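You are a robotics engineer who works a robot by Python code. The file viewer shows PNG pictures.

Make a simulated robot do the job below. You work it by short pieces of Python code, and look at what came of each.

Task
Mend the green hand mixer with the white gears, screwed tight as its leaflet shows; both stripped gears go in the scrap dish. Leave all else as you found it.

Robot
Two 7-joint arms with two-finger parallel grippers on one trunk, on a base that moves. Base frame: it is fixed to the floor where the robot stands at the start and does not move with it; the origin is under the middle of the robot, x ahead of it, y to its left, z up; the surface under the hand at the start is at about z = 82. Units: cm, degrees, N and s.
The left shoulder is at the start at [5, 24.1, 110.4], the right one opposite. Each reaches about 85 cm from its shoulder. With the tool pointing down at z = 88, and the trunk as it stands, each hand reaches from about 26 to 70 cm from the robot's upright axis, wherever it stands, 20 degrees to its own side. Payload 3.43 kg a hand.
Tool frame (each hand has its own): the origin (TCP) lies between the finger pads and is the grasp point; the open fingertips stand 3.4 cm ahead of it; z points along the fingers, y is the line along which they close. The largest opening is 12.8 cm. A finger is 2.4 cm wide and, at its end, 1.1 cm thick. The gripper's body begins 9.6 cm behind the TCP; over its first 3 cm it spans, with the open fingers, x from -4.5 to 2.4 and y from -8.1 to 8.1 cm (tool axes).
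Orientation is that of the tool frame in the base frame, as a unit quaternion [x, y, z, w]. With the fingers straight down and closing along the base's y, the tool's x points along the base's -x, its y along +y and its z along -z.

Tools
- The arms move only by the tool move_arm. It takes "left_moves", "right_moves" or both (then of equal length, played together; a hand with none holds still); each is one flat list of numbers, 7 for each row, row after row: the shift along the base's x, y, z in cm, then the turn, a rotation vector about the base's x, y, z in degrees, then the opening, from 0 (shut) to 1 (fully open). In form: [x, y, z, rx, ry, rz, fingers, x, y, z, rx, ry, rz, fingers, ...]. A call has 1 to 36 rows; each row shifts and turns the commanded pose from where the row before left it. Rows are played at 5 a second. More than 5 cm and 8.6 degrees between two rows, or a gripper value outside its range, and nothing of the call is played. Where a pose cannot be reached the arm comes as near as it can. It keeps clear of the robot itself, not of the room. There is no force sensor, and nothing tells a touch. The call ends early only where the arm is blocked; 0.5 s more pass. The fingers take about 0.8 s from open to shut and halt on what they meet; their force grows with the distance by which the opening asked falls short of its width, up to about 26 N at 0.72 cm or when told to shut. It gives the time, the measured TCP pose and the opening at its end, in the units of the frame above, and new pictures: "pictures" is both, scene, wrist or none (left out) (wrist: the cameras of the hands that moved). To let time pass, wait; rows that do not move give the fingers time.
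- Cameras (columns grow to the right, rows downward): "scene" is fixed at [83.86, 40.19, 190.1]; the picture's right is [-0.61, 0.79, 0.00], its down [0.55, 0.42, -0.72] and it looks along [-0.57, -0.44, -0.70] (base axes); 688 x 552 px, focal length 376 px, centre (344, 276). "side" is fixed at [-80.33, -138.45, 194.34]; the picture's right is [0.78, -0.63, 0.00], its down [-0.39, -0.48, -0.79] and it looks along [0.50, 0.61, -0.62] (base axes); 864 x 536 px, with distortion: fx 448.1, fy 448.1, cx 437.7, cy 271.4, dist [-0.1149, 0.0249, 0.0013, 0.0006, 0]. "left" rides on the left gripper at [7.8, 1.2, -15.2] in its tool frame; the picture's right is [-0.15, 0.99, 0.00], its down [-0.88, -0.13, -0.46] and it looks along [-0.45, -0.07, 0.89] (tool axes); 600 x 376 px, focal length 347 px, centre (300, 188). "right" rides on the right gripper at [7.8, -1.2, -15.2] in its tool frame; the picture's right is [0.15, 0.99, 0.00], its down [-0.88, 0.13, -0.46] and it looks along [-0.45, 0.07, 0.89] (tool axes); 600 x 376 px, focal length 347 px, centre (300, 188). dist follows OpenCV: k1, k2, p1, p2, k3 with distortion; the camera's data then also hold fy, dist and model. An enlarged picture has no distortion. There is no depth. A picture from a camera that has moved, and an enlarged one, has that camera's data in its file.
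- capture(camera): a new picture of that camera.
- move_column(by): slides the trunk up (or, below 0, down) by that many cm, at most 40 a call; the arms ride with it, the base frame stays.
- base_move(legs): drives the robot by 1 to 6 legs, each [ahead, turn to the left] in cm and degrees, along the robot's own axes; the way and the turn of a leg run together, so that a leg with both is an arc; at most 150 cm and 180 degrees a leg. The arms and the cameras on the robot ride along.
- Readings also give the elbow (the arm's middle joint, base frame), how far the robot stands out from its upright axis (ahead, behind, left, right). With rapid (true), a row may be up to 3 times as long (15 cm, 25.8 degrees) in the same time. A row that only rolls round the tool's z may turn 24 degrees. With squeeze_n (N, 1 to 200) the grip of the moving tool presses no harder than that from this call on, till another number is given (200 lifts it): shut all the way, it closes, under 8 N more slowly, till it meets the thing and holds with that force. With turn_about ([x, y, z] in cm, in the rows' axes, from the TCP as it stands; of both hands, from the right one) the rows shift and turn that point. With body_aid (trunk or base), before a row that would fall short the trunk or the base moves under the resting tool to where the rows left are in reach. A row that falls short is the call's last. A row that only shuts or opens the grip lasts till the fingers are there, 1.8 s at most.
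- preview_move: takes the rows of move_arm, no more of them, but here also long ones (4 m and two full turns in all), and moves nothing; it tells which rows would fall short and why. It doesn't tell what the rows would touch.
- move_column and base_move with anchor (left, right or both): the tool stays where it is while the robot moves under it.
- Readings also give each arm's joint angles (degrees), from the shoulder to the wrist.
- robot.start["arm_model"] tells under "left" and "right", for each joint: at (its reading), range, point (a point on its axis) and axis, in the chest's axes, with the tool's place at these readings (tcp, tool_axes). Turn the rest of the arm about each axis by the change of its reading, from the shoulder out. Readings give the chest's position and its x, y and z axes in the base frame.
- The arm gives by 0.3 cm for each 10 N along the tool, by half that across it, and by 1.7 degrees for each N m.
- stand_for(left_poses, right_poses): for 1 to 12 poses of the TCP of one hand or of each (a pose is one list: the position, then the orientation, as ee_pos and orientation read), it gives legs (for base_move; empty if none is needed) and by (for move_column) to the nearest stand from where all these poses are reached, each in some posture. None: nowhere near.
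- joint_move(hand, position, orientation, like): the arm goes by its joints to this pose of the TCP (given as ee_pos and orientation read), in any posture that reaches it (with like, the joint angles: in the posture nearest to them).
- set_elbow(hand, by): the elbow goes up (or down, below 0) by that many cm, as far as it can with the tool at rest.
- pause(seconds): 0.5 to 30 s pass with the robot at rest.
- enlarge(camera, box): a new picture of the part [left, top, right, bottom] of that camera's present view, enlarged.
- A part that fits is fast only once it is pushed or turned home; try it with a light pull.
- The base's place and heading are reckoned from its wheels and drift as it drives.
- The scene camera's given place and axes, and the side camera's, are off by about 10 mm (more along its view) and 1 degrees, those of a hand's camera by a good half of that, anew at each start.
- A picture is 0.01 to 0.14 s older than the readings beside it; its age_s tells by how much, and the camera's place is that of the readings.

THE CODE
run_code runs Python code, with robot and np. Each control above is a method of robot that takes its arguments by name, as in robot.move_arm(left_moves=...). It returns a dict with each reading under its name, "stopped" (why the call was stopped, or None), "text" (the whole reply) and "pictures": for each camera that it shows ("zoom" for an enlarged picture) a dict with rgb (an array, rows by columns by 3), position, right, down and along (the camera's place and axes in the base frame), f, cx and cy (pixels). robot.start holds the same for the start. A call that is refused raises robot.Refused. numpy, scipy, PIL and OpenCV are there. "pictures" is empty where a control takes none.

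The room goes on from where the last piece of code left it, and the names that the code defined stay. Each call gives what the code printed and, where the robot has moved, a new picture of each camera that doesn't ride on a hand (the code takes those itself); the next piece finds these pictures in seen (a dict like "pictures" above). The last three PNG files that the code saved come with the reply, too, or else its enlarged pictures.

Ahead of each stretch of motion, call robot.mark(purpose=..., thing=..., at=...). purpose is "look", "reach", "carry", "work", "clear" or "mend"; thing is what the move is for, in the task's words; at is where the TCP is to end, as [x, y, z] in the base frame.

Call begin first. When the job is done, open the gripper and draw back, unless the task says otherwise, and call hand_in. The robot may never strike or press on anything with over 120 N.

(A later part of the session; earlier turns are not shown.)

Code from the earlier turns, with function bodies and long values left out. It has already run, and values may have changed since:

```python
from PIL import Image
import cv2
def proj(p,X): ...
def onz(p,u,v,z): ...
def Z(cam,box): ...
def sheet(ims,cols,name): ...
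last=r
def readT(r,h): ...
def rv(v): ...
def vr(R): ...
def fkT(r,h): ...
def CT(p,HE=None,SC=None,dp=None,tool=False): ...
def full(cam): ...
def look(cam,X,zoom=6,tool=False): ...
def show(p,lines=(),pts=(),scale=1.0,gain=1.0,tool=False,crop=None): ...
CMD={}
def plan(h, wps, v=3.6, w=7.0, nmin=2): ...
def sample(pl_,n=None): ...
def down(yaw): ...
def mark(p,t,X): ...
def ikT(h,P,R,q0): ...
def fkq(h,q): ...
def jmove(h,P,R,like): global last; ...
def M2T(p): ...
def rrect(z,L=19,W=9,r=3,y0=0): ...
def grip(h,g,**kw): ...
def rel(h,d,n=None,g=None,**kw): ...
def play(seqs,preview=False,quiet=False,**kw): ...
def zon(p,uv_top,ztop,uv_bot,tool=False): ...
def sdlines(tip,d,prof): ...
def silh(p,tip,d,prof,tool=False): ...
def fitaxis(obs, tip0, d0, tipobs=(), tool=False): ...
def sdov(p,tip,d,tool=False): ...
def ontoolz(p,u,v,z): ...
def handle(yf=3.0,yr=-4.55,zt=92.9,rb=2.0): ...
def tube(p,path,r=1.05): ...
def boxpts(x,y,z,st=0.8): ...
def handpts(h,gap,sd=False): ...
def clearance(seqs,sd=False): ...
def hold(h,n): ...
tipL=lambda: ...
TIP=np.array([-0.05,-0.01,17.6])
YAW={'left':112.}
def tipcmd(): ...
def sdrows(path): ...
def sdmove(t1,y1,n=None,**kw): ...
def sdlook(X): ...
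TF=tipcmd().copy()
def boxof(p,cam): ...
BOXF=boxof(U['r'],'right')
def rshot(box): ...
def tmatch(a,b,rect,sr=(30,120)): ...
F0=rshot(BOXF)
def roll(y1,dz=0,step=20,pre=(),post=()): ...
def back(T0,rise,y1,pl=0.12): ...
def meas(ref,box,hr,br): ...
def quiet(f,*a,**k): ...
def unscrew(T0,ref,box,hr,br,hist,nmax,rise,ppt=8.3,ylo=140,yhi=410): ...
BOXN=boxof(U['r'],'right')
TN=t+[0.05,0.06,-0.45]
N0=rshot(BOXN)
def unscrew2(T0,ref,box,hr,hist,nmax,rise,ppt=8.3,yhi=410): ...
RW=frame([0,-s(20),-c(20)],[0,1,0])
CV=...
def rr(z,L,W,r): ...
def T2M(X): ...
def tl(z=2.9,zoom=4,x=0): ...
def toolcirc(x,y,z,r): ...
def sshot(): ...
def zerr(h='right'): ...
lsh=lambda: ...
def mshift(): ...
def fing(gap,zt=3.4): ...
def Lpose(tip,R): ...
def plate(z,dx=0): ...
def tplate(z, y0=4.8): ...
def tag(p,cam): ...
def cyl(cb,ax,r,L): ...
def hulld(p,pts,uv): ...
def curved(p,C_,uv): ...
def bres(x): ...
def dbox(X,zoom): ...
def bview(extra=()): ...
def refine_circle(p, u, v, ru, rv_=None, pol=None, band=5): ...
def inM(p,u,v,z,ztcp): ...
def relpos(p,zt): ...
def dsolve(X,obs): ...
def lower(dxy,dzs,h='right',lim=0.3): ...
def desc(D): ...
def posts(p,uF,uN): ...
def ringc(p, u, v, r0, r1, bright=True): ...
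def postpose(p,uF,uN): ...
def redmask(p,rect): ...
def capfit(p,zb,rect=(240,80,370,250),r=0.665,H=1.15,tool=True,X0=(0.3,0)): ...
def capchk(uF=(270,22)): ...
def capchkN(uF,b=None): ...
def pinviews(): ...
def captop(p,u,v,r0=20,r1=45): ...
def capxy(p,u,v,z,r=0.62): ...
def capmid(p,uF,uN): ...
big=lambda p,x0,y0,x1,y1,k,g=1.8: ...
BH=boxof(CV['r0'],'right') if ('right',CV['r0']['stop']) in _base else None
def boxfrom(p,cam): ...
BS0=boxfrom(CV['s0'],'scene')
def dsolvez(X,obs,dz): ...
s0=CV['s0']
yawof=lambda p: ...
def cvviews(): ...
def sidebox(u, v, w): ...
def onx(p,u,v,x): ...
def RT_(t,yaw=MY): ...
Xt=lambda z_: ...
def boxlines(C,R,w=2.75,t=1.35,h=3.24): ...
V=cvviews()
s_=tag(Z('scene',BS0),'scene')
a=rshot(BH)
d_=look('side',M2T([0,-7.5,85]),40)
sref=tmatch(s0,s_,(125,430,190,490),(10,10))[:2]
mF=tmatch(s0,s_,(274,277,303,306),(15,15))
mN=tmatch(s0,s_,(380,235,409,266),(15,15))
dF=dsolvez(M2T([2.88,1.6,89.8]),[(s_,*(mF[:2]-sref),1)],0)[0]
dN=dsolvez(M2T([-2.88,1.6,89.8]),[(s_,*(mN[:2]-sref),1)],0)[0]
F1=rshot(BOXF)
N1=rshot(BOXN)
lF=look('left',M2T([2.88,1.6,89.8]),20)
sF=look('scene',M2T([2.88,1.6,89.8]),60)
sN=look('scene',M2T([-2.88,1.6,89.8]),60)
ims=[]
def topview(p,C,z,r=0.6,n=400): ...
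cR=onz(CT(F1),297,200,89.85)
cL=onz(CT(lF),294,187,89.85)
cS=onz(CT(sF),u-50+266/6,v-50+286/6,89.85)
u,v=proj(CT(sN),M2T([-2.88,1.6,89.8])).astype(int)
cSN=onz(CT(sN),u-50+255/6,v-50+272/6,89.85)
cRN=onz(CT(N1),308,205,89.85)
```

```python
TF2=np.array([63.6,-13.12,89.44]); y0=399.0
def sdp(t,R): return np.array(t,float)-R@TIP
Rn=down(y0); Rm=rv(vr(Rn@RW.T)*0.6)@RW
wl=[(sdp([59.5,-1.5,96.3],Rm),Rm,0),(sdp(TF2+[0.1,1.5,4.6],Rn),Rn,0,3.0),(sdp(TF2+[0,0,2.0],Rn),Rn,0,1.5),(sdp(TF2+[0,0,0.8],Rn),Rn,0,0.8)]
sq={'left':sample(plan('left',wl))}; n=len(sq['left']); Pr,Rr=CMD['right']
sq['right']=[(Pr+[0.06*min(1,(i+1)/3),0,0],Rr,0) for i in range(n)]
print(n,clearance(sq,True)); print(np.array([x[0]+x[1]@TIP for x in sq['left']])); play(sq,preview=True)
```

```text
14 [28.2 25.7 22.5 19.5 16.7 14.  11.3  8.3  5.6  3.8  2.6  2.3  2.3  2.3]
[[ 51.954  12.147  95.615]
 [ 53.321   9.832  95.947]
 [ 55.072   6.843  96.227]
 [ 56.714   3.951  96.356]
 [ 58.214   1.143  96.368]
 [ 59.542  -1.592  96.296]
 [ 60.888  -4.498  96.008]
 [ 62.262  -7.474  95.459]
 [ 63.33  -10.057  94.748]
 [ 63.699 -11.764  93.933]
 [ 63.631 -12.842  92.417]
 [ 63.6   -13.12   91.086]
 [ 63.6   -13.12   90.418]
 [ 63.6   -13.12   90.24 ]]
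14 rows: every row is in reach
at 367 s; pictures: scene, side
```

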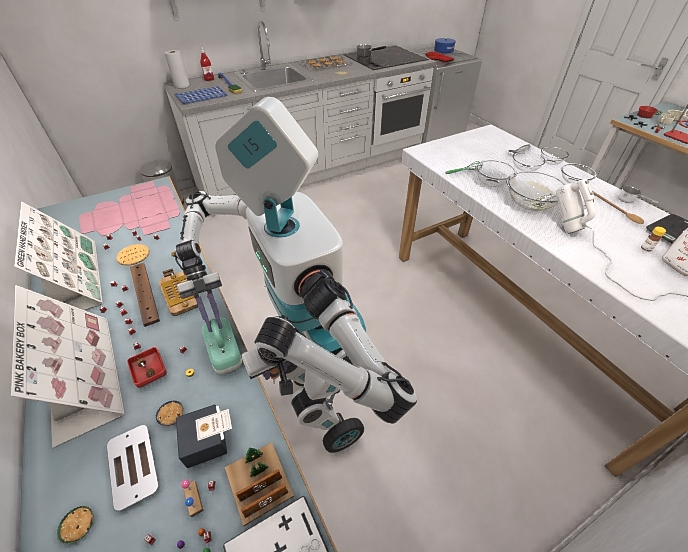

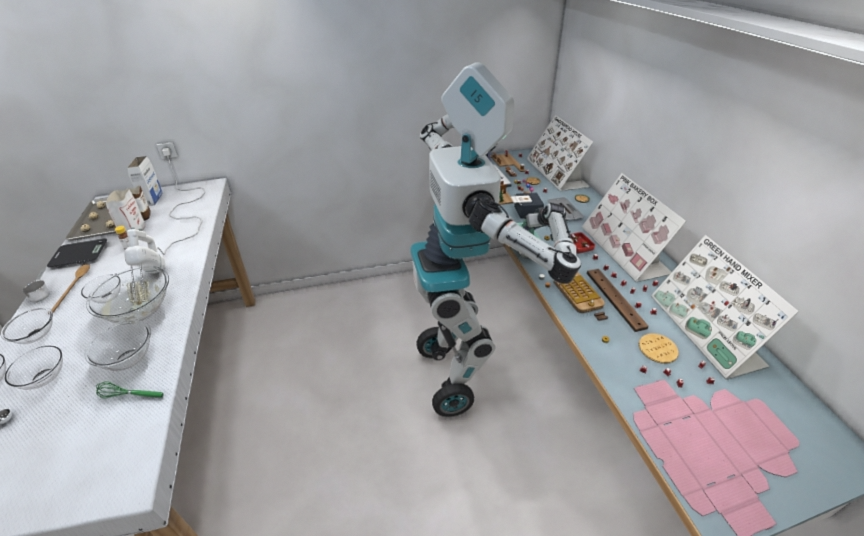

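```python
mark('reach','far screw',sdp(TF2,Rn))
r=play(sq); YAW['left']=y0
def scrviews(X,box):
    V=[rshot(box),look('left',X,14),look('scene',X,60),look('side',X,60)]
    u,v=proj(CT(V[2]),X).astype(int); 
    sheet([show(V[0],gain=1.3),show(V[1],gain=1.3),show(V[2],gain=1.2),show(V[3],gain=1.2)],2,'a.png'); return V
V=scrviews(np.array([63.52,-13.24,89.85]),BOXF)
```

```text
left n 14 t 370.4 pos [ 63.532 -13.089 107.52 ] err [-0.113  0.008 -0.32 ] [-0.18   0.293 -0.082] gap 3.25 q [122, 19, -99, 103, -60, 86, 121]
right n 14 t 370.4 pos [ 60.326 -18.434  94.68 ] err [-0.084  0.206  0.21 ] [-0.055  0.104  0.015] gap 2.0 q [67, 53, -76, 130, 89, -52, -18]
at 370 s; pictures: scene, side, a.png
```

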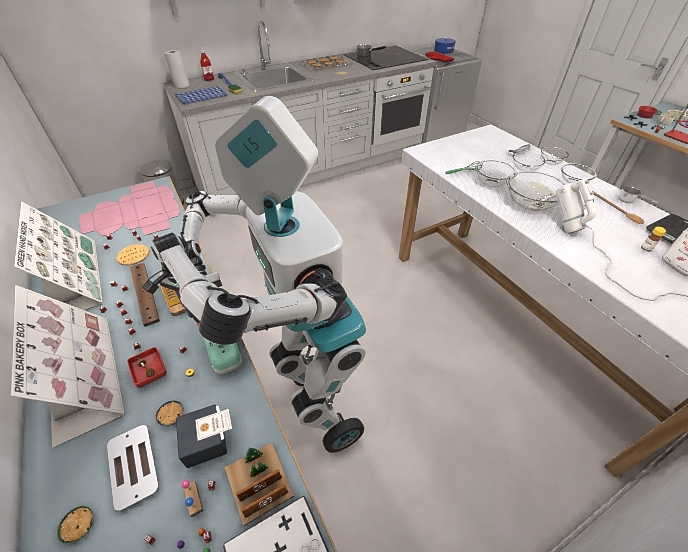

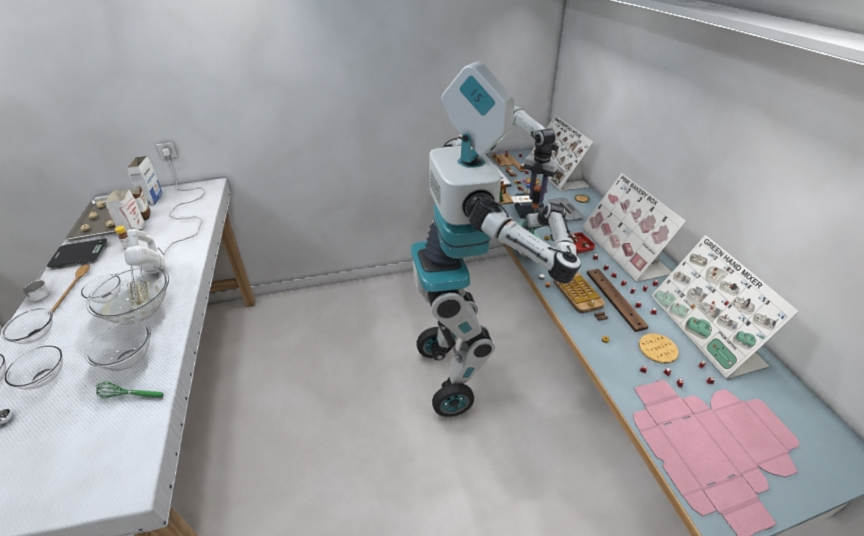

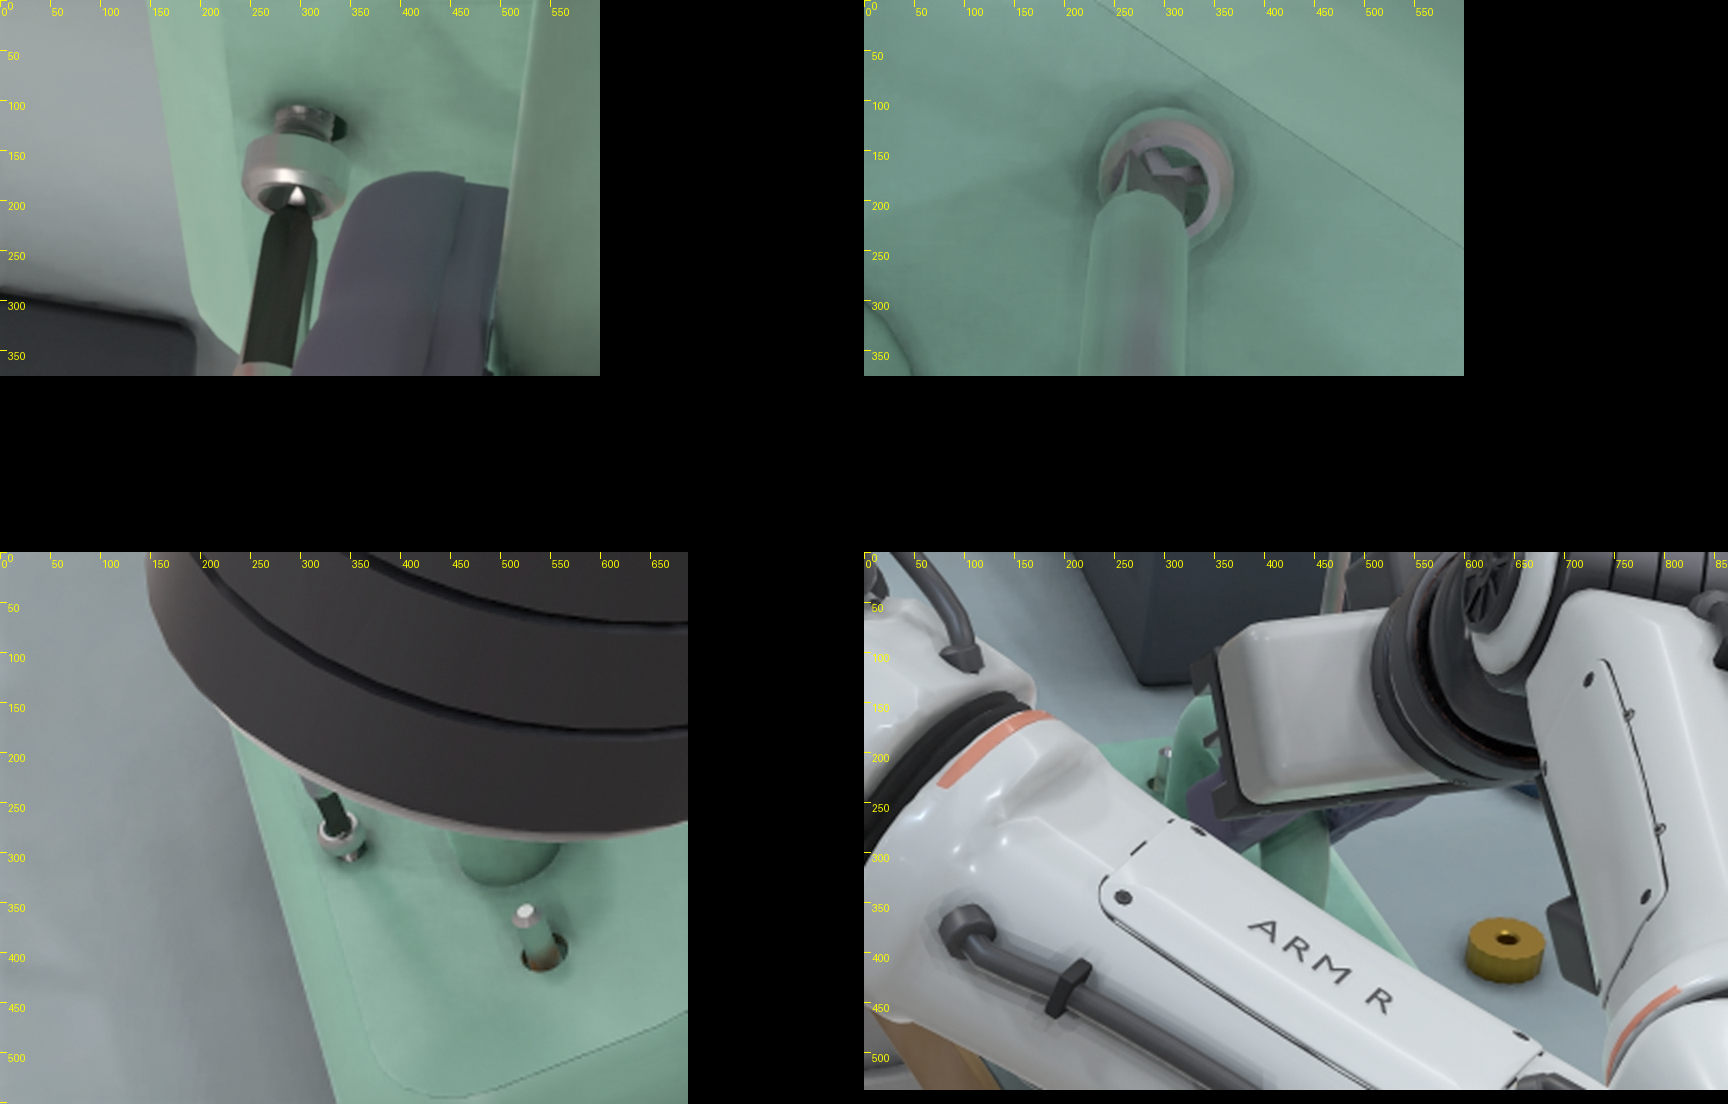

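```python
t=tipcmd(); print(t, fkT(last,'left')[0]+fkT(last,'left')[1]@TIP, readT(last,'left')[0]+readT(last,'left')[1]@TIP)
play({'left':sdrows([(t+[-0.06,-0.22,0],y0),(t+[-0.06,-0.24,-0.15],y0),(t+[-0.06,-0.24,-0.3],y0)])})
V=scrviews(np.array([63.52,-13.24,89.85]),BOXF); print(fkT(last,'left')[0]+fkT(last,'left')[1]@TIP, readT(last,'left')[0]+readT(last,'left')[1]@TIP)
```

```text
[ 63.6  -13.12  90.24] [ 63.407 -13.264  89.828] [ 63.397 -13.167  89.921]
left n 3 t 371.6 pos [ 63.515 -13.392 107.25 ] err [-0.07  -0.056 -0.29 ] [ 0.158 -0.038 -0.195] gap 3.25 q [122, 18, -99, 104, -60, 85, 122]
[ 63.462 -13.494  89.632] [ 63.481 -13.367  89.65 ]
at 372 s; pictures: scene, side, a.png
```

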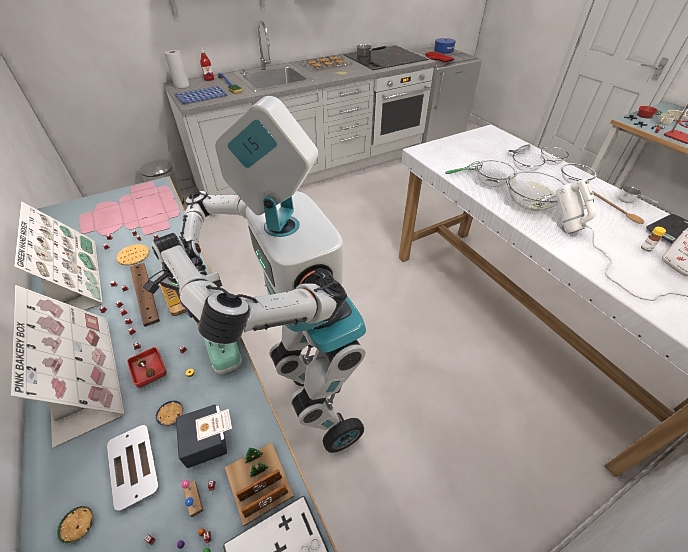

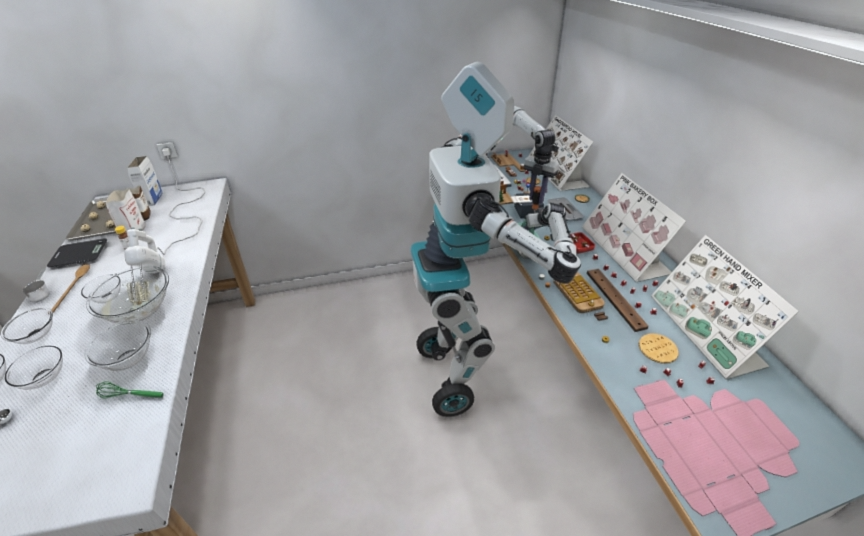

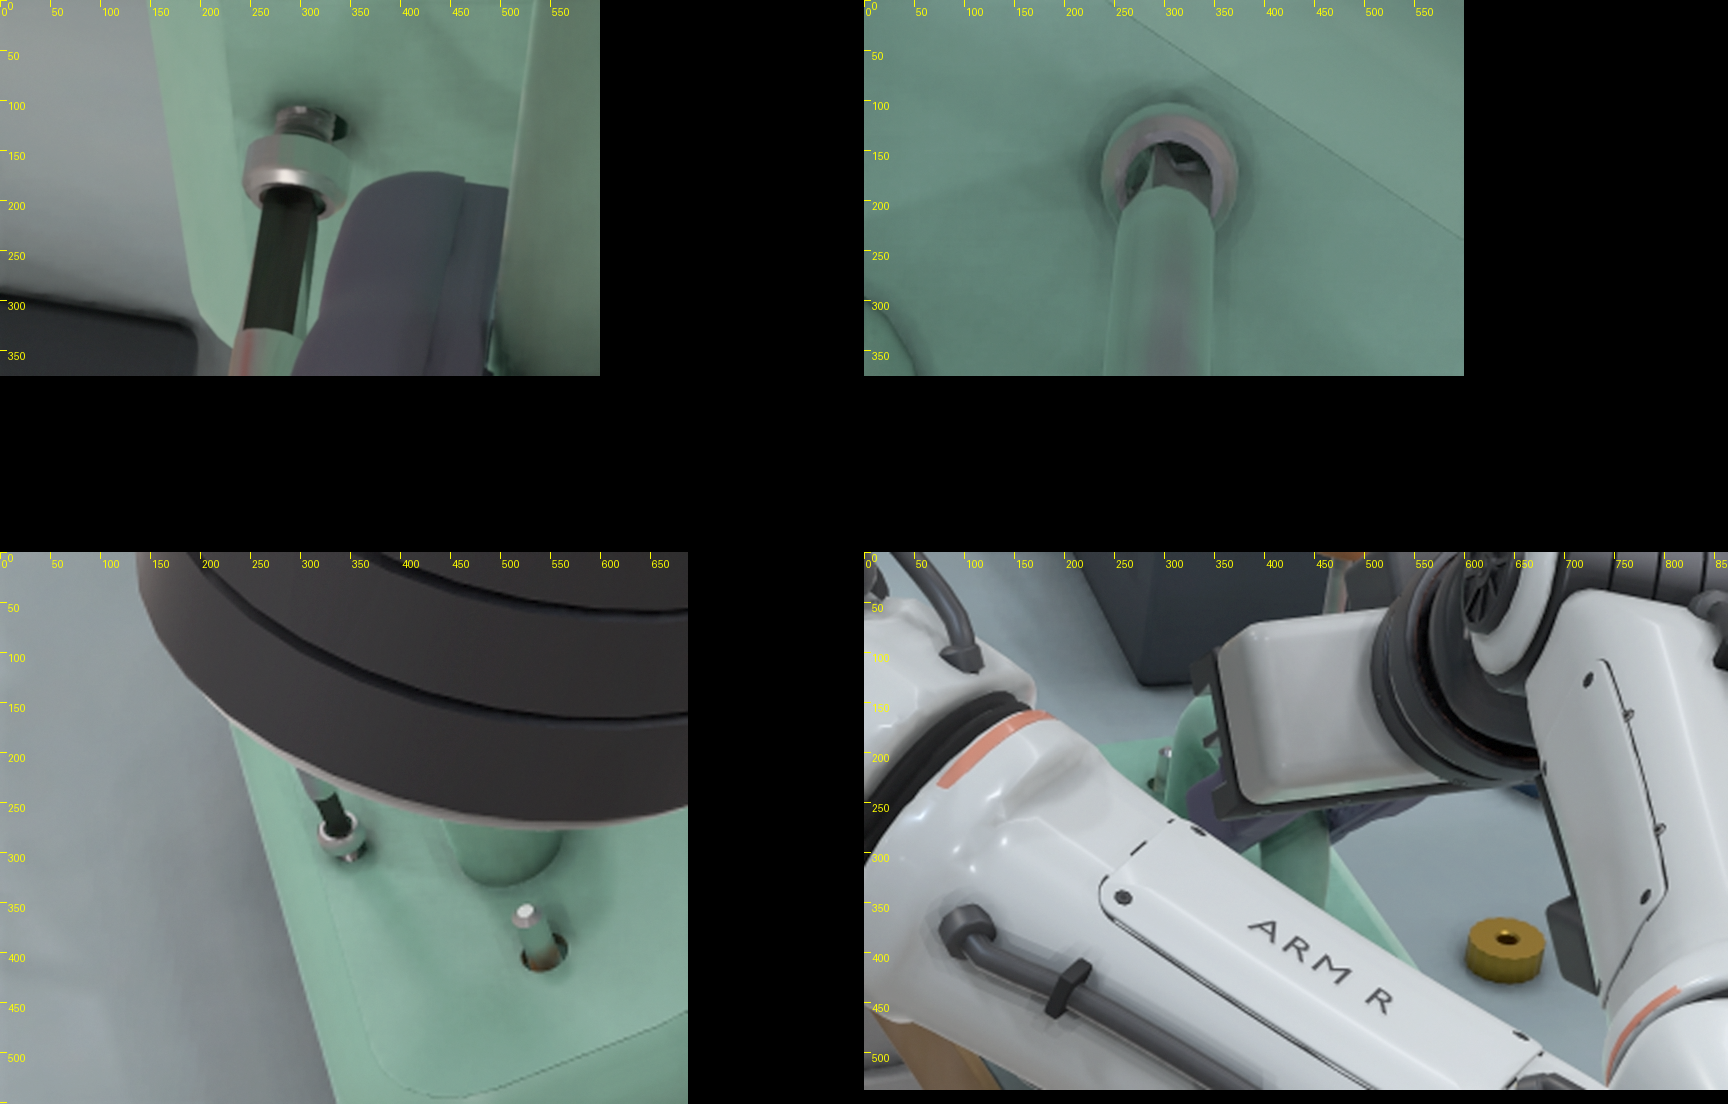

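```python
T0F=np.array([63.53,-13.35,89.485]); rise=0.385
mark('work','far screw',sdp(T0F,Rn))
FR=V[0]; HR_=(240,128,352,184)
pre=[(T0F+[0,0,rise-0.05],y0),(T0F+[0,0,rise-0.17],y0),(T0F+[0,0,rise-0.17],y0-8),(T0F+[0,0,rise-0.17],y0-20)]
roll(139,-0.08*240/360,23,pre)
F=rshot(BOXF); m=tmatch(FR,F,HR_,(15,60)); print(m, 'cover',tmatch(FR,F,(130,0,230,250),(10,0)))
print(fkT(last,'left')[0]+fkT(last,'left')[1]@TIP, readT(last,'left')[0]+readT(last,'left')[1]@TIP, tipcmd())
l=look('left',np.array([63.52,-13.24,89.85]),14)
sheet([show(FR,gain=1.3),show(F,gain=1.3),show(V[1],gain=1.3),show(l,gain=1.3)],2,'a.png')
```

```text
left n 15 t 375.1 pos [ 63.667 -13.291 107.24 ] err [ 0.168  0.018 -0.007] [ 0.08  -0.244 -0.15 ] gap 3.25 q [107, 18, -82, 103, -71, 99, -132]
[ 0.575 -8.415  0.978] cover [1.686 0.    0.955]
[ 63.591 -13.323  89.429] [ 63.773 -13.307  89.64 ] [ 63.53  -13.35   89.647]
at 375 s; pictures: scene, side, a.png
```

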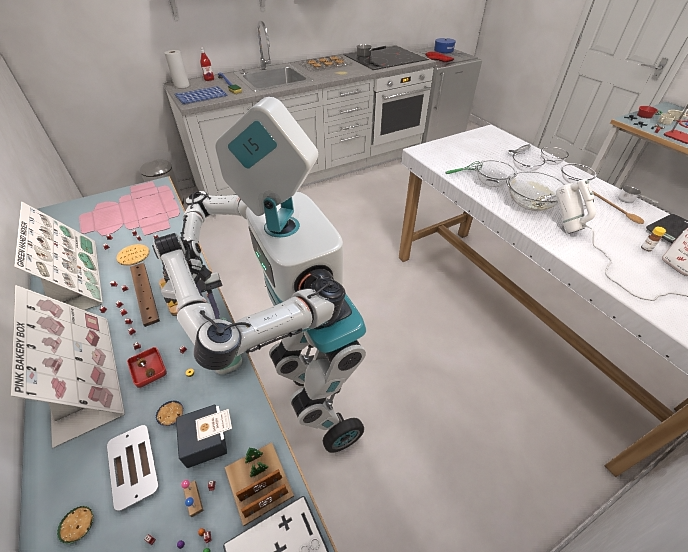

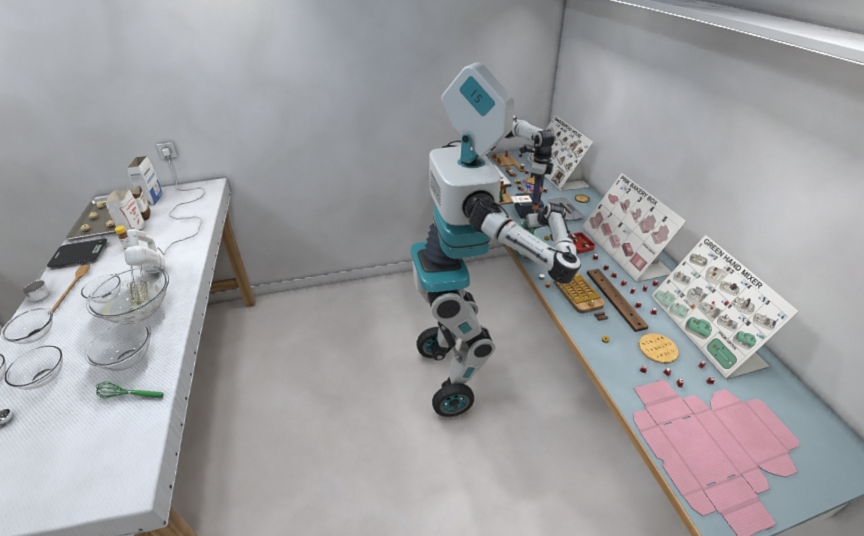

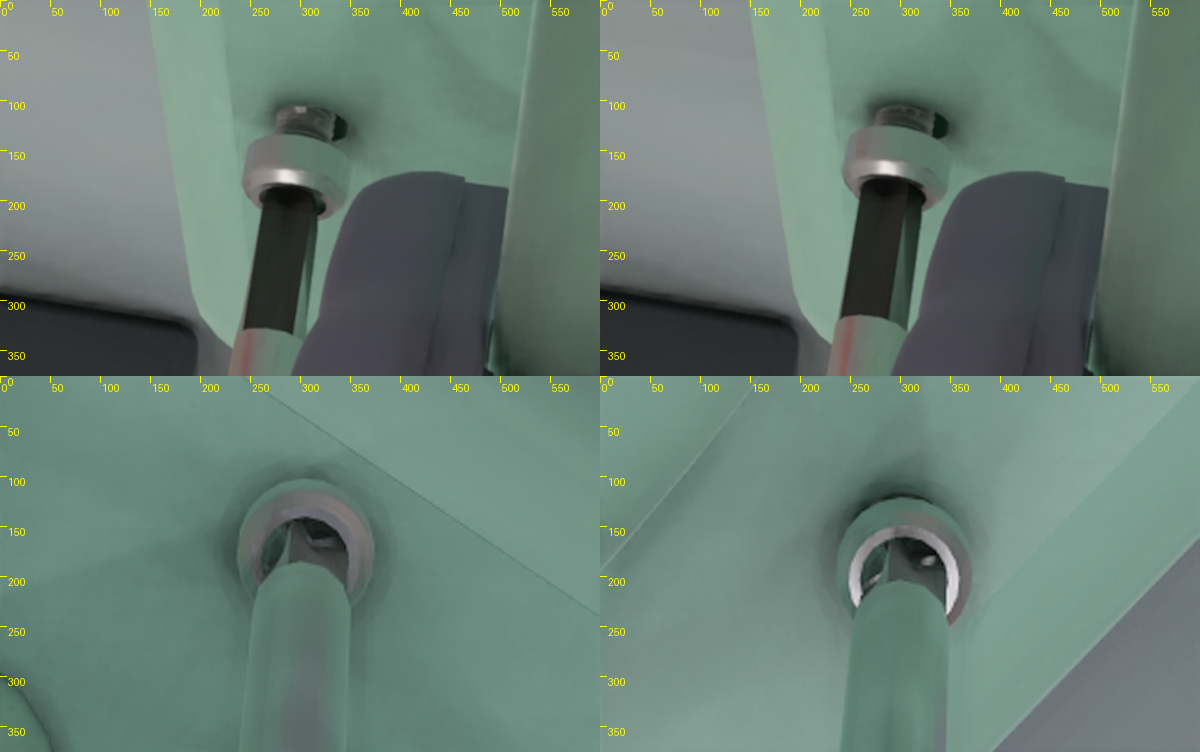

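```python
def screwin(T0,ref,box,hr,hist,nmax,rise,ppt=8.3,ylo=139,pl=0.15):
    for k in range(nmax):
        if YAW['left']<250: quiet(back,T0,rise,YAW['left']+270,pl)
        d=YAW['left']-ylo
        quiet(roll,ylo,-0.08*d/360,23)
        F=rshot(box); a=tmatch(ref,F,hr,(15,60)); got=hist[-1][1]-a[1]; hist.append((hist[-1][0]+d,a[1])); rise-=got/ppt*0.08
        e=vr(readT(last,'left')[1]@CMD['left'][1].T)
        print('turned',hist[-1][0],'head',a,'got/exp %.1f/%.1f'%(got,ppt*d/360),'rise %.3f'%rise,'zerr %.2f'%zerr('left'),'rot err',e,'q7',last['left_joint angles'][6])
        if got<0.7*ppt*d/360 or last['stopped']: break
    return F,rise
histF=[(0,0.),(260,m[1])]; rise=0.385-0.07
F,rise=screwin(T0F,FR,BOXF,HR_,histF,4,rise)
l=look('left',np.array([63.52,-13.24,89.55]),14)
sheet([show(F0,gain=1.3),show(F,gain=1.3),show(l,gain=1.3)],2,'a.png')
```

```text
turned 530.0 head [  1.482 -13.726   0.958] got/exp 5.3/6.2 rise 0.264 zerr -0.11 rot err [-0.084 -0.567 -0.247] q7 -131.6
turned 800.0 head [  1.221 -21.158   0.929] got/exp 7.4/6.2 rise 0.192 zerr -0.03 rot err [ 0.159 -0.487 -0.247] q7 -131.6
turned 1070.0 head [  3.059 -27.358   0.901] got/exp 6.2/6.2 rise 0.132 zerr -0.16 rot err [ 0.403 -0.407 -0.15 ] q7 -131.6
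turned 1340.0 head [  3.638 -34.689   0.872] got/exp 7.3/6.2 rise 0.062 zerr -0.09 rot err [-0.051 -0.34  -0.15 ] q7 -131.7
at 401 s; pictures: scene, side, a.png
```

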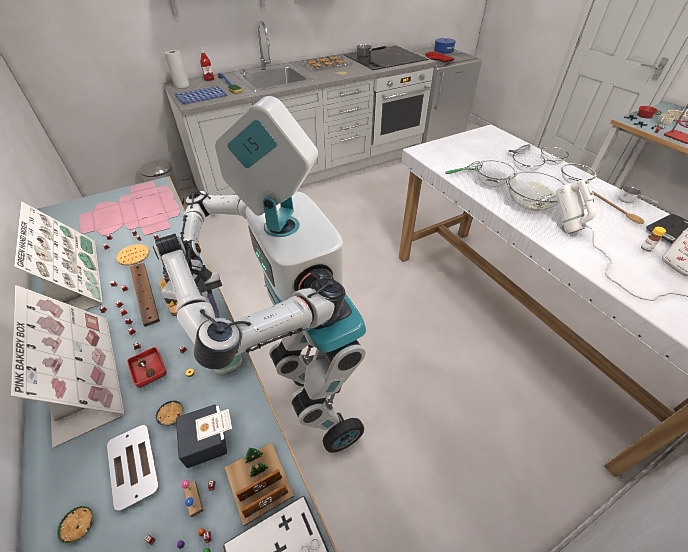

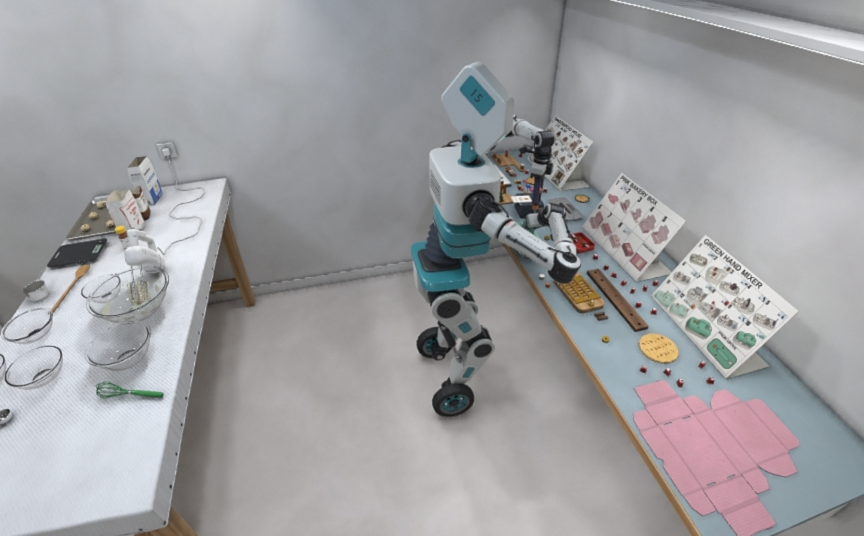

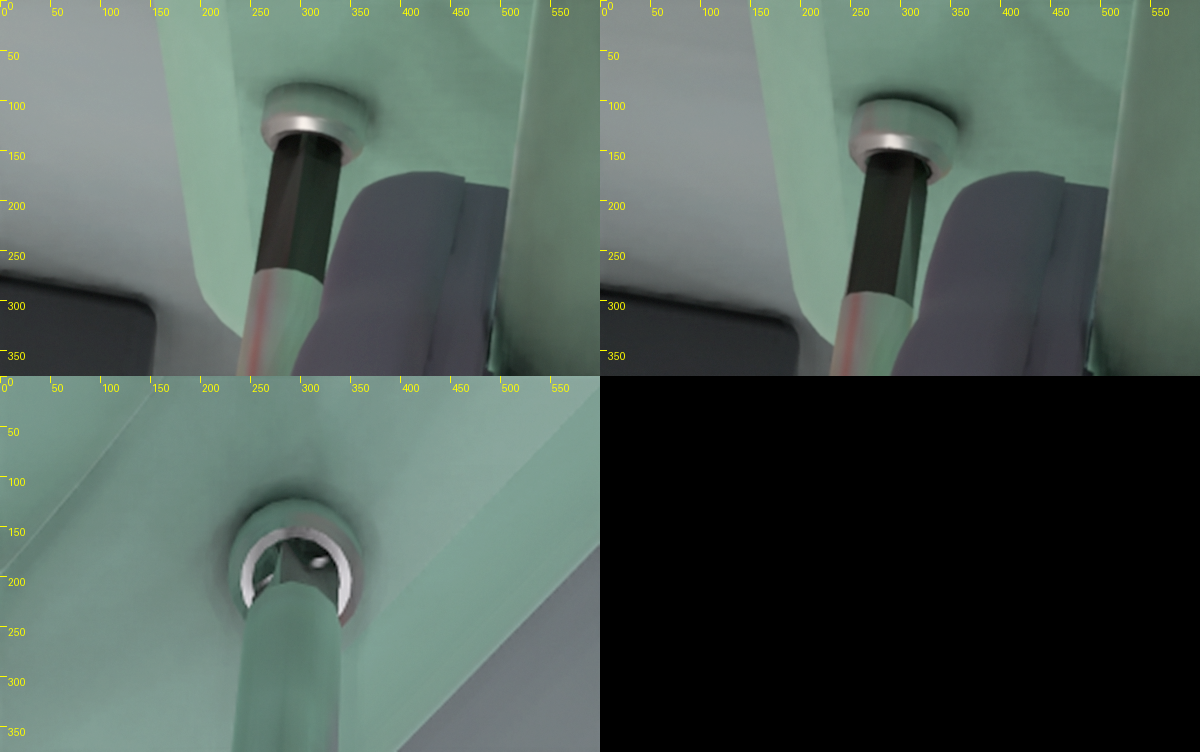

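```python
BLT=boxof(look('left',[0,0,17.2],14,tool=True),'left'); L0=tag(Z('left',BLT),'left'); LH0=full('left')
F,rise=screwin(T0F,FR,BOXF,HR_,histF,1,rise,pl=0.33)
l=tag(Z('left',BLT),'left'); LH1=full('left')
print('blade',tmatch(L0,l,(240,130,360,300),(20,20)))
sheet([show(F0,gain=1.3),show(F,gain=1.3),show(L0,gain=1.3),show(l,gain=1.3),show(LH0),show(LH1)],2,'a.png')
```

```text
turned 1610.0 head [  3.195 -39.91    0.812] got/exp 5.2/6.2 rise 0.011 zerr 0.06 rot err [ 0.613 -0.555 -0.15 ] q7 -131.5
blade [-1.036  6.73   0.989]
at 408 s; pictures: scene, side, a.png
```

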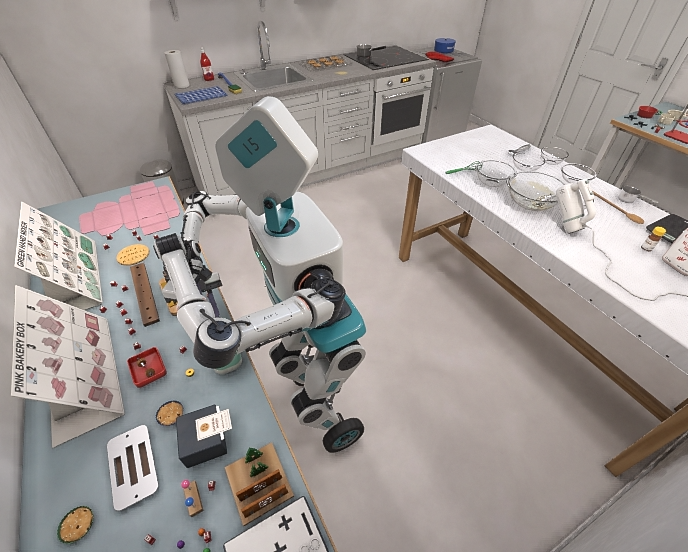

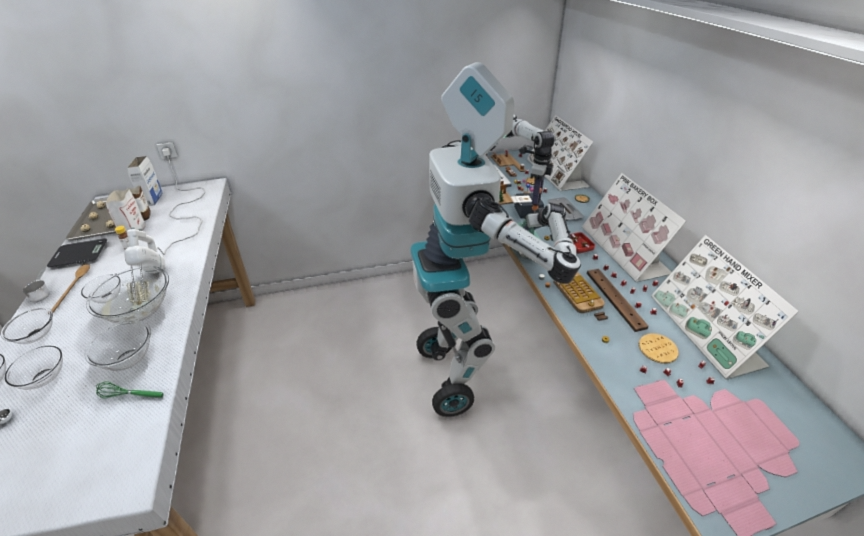

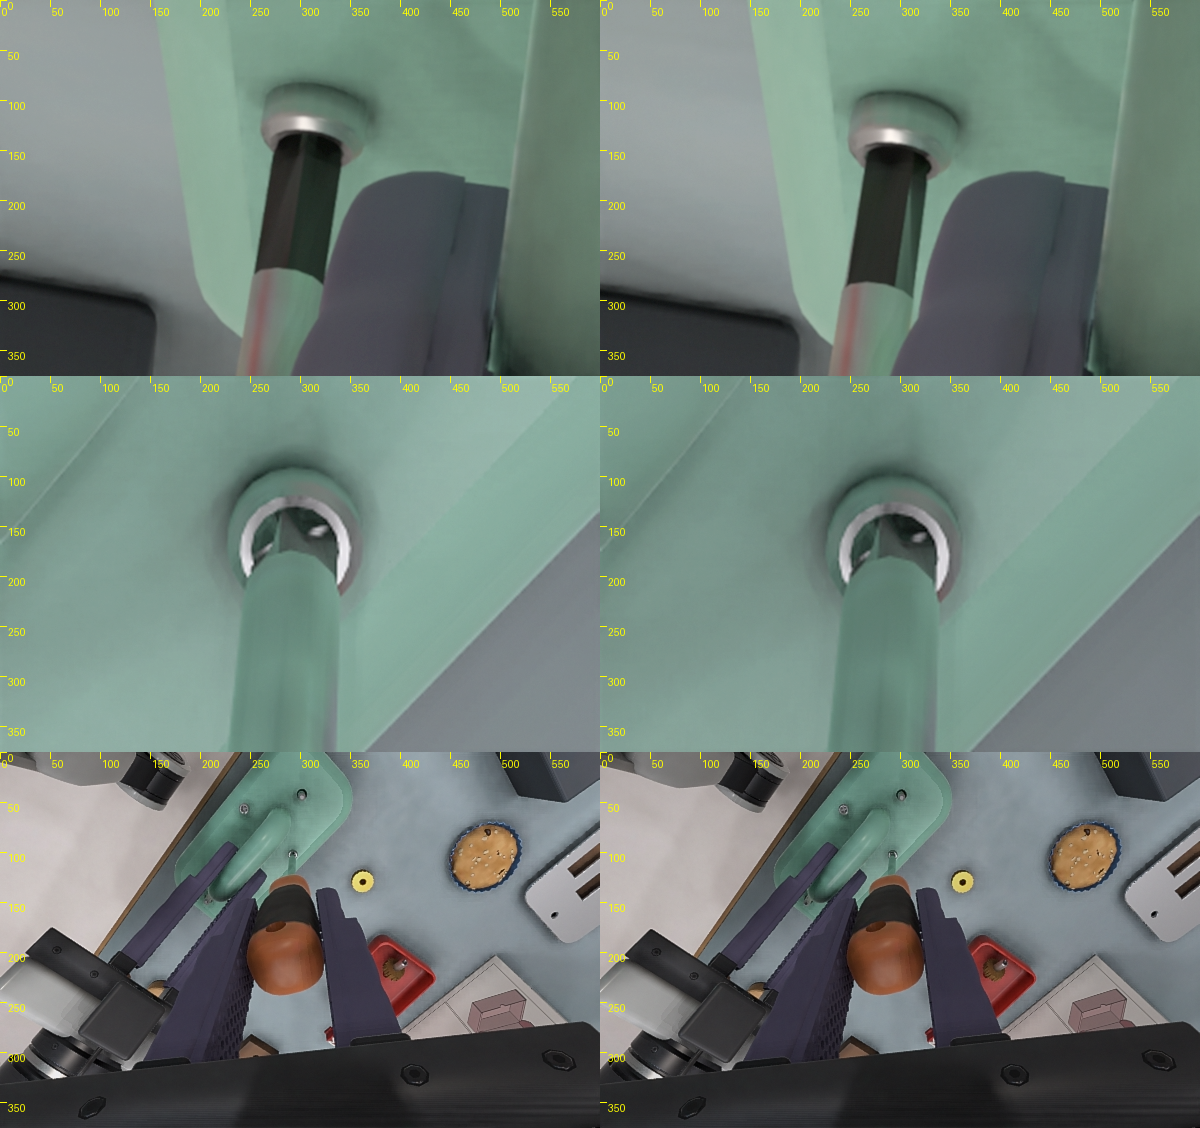

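```python
BHH=[235,150,335,213]; HH0=tag(Z('left',BHH),'left')
def tstate(ref,box,hr):
    F=rshot(box); a=tmatch(ref,F,hr,(15,60)); hh=tag(Z('left',BHH),'left'); b=tmatch(HH0,hh,HOLE,(80,30)); l=tag(Z('left',BLT),'left')
    e=vr(readT(last,'left')[1]@CMD['left'][1].T); e2=vr(fkT(last,'left')[1]@CMD['left'][1].T)
    print('yaw',YAW['left'],'head',a,'hole',b,'zerr %.2f'%zerr('left'),'rot err',e,e2,last['stopped']); return F,l,hh,b,e
show(HH0).save('a.png')
quiet(back,T0F,0.01,409,0.42)
```

```text
at 412 s; pictures: scene, side, a.png
```

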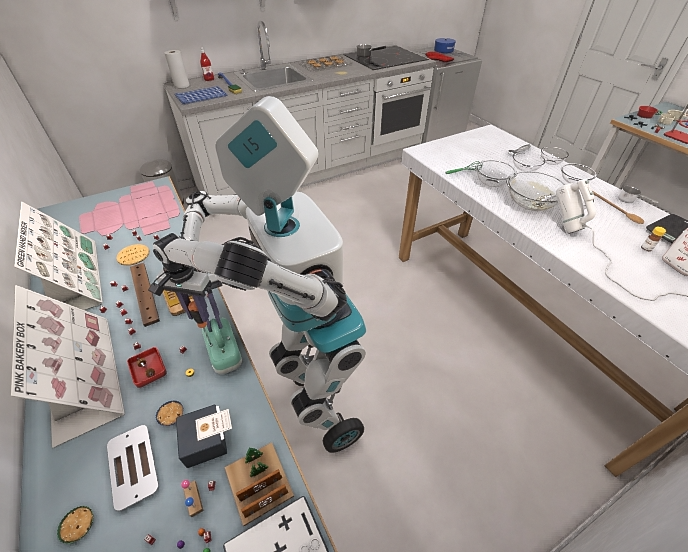

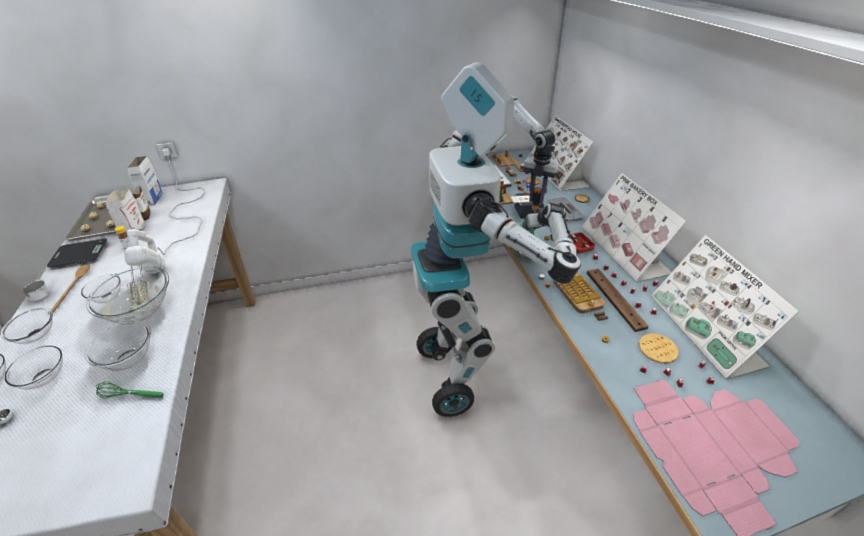

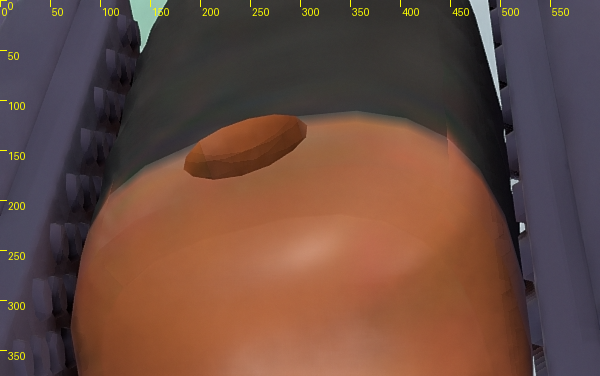

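```python
HOLE=(172,100,320,192)
F,l,hh,b0,e0=tstate(FR,BOXF,HR_); ims=[show(F,gain=1.3),show(l,gain=1.3)]
def tighten(ref,box,hr,steps,b0,e0,ims):
    for d in steps:
        quiet(roll,YAW['left']-d,-0.08*d/360,15)
        F,l,hh,b,e=tstate(ref,box,hr); ims+=[show(F,gain=1.3),show(l,gain=1.3)]
        if abs(b[0]-b0[0])>6 or e[2]-e0[2]>0.55 or last['stopped'] or zerr('left')>0.42: break
    return F,l,hh
F,l,hh=tighten(FR,BOXF,HR_,[45,30,30,30],b0,e0,ims)
sheet(ims[-8:],2,'a.png'); sheet([show(HH0),show(hh)],2,'b.png')
```

```text
yaw 409 head [  3.553 -40.369   0.806] hole [0.288 0.254 0.978] zerr 0.11 rot err [-0.024 -0.16  -0.19 ] [ 0.119 -0.214 -0.184] None
yaw 364.0 head [  2.986 -40.71    0.792] hole [0.418 0.439 0.961] zerr 0.13 rot err [ 0.306 -0.278  0.064] [ 0.208 -0.222  0.022] None
yaw 334.0 head [  3.116 -41.611   0.774] hole [0.455 0.407 0.96 ] zerr 0.16 rot err [ 0.683 -0.24  -0.314] [ 0.547 -0.243 -0.209] None
yaw 304.0 head [  3.332 -42.159   0.759] hole [0.517 0.111 0.978] zerr 0.12 rot err [ 0.346 -0.457  0.327] [ 0.425 -0.409  0.154] None
yaw 274.0 head [  4.333 -43.18    0.73 ] hole [0.145 0.195 0.957] zerr 0.10 rot err [ 0.531 -0.452 -0.104] [ 0.504 -0.48  -0.201] None
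at 415 s; pictures: scene, side, a.png, b.png
```

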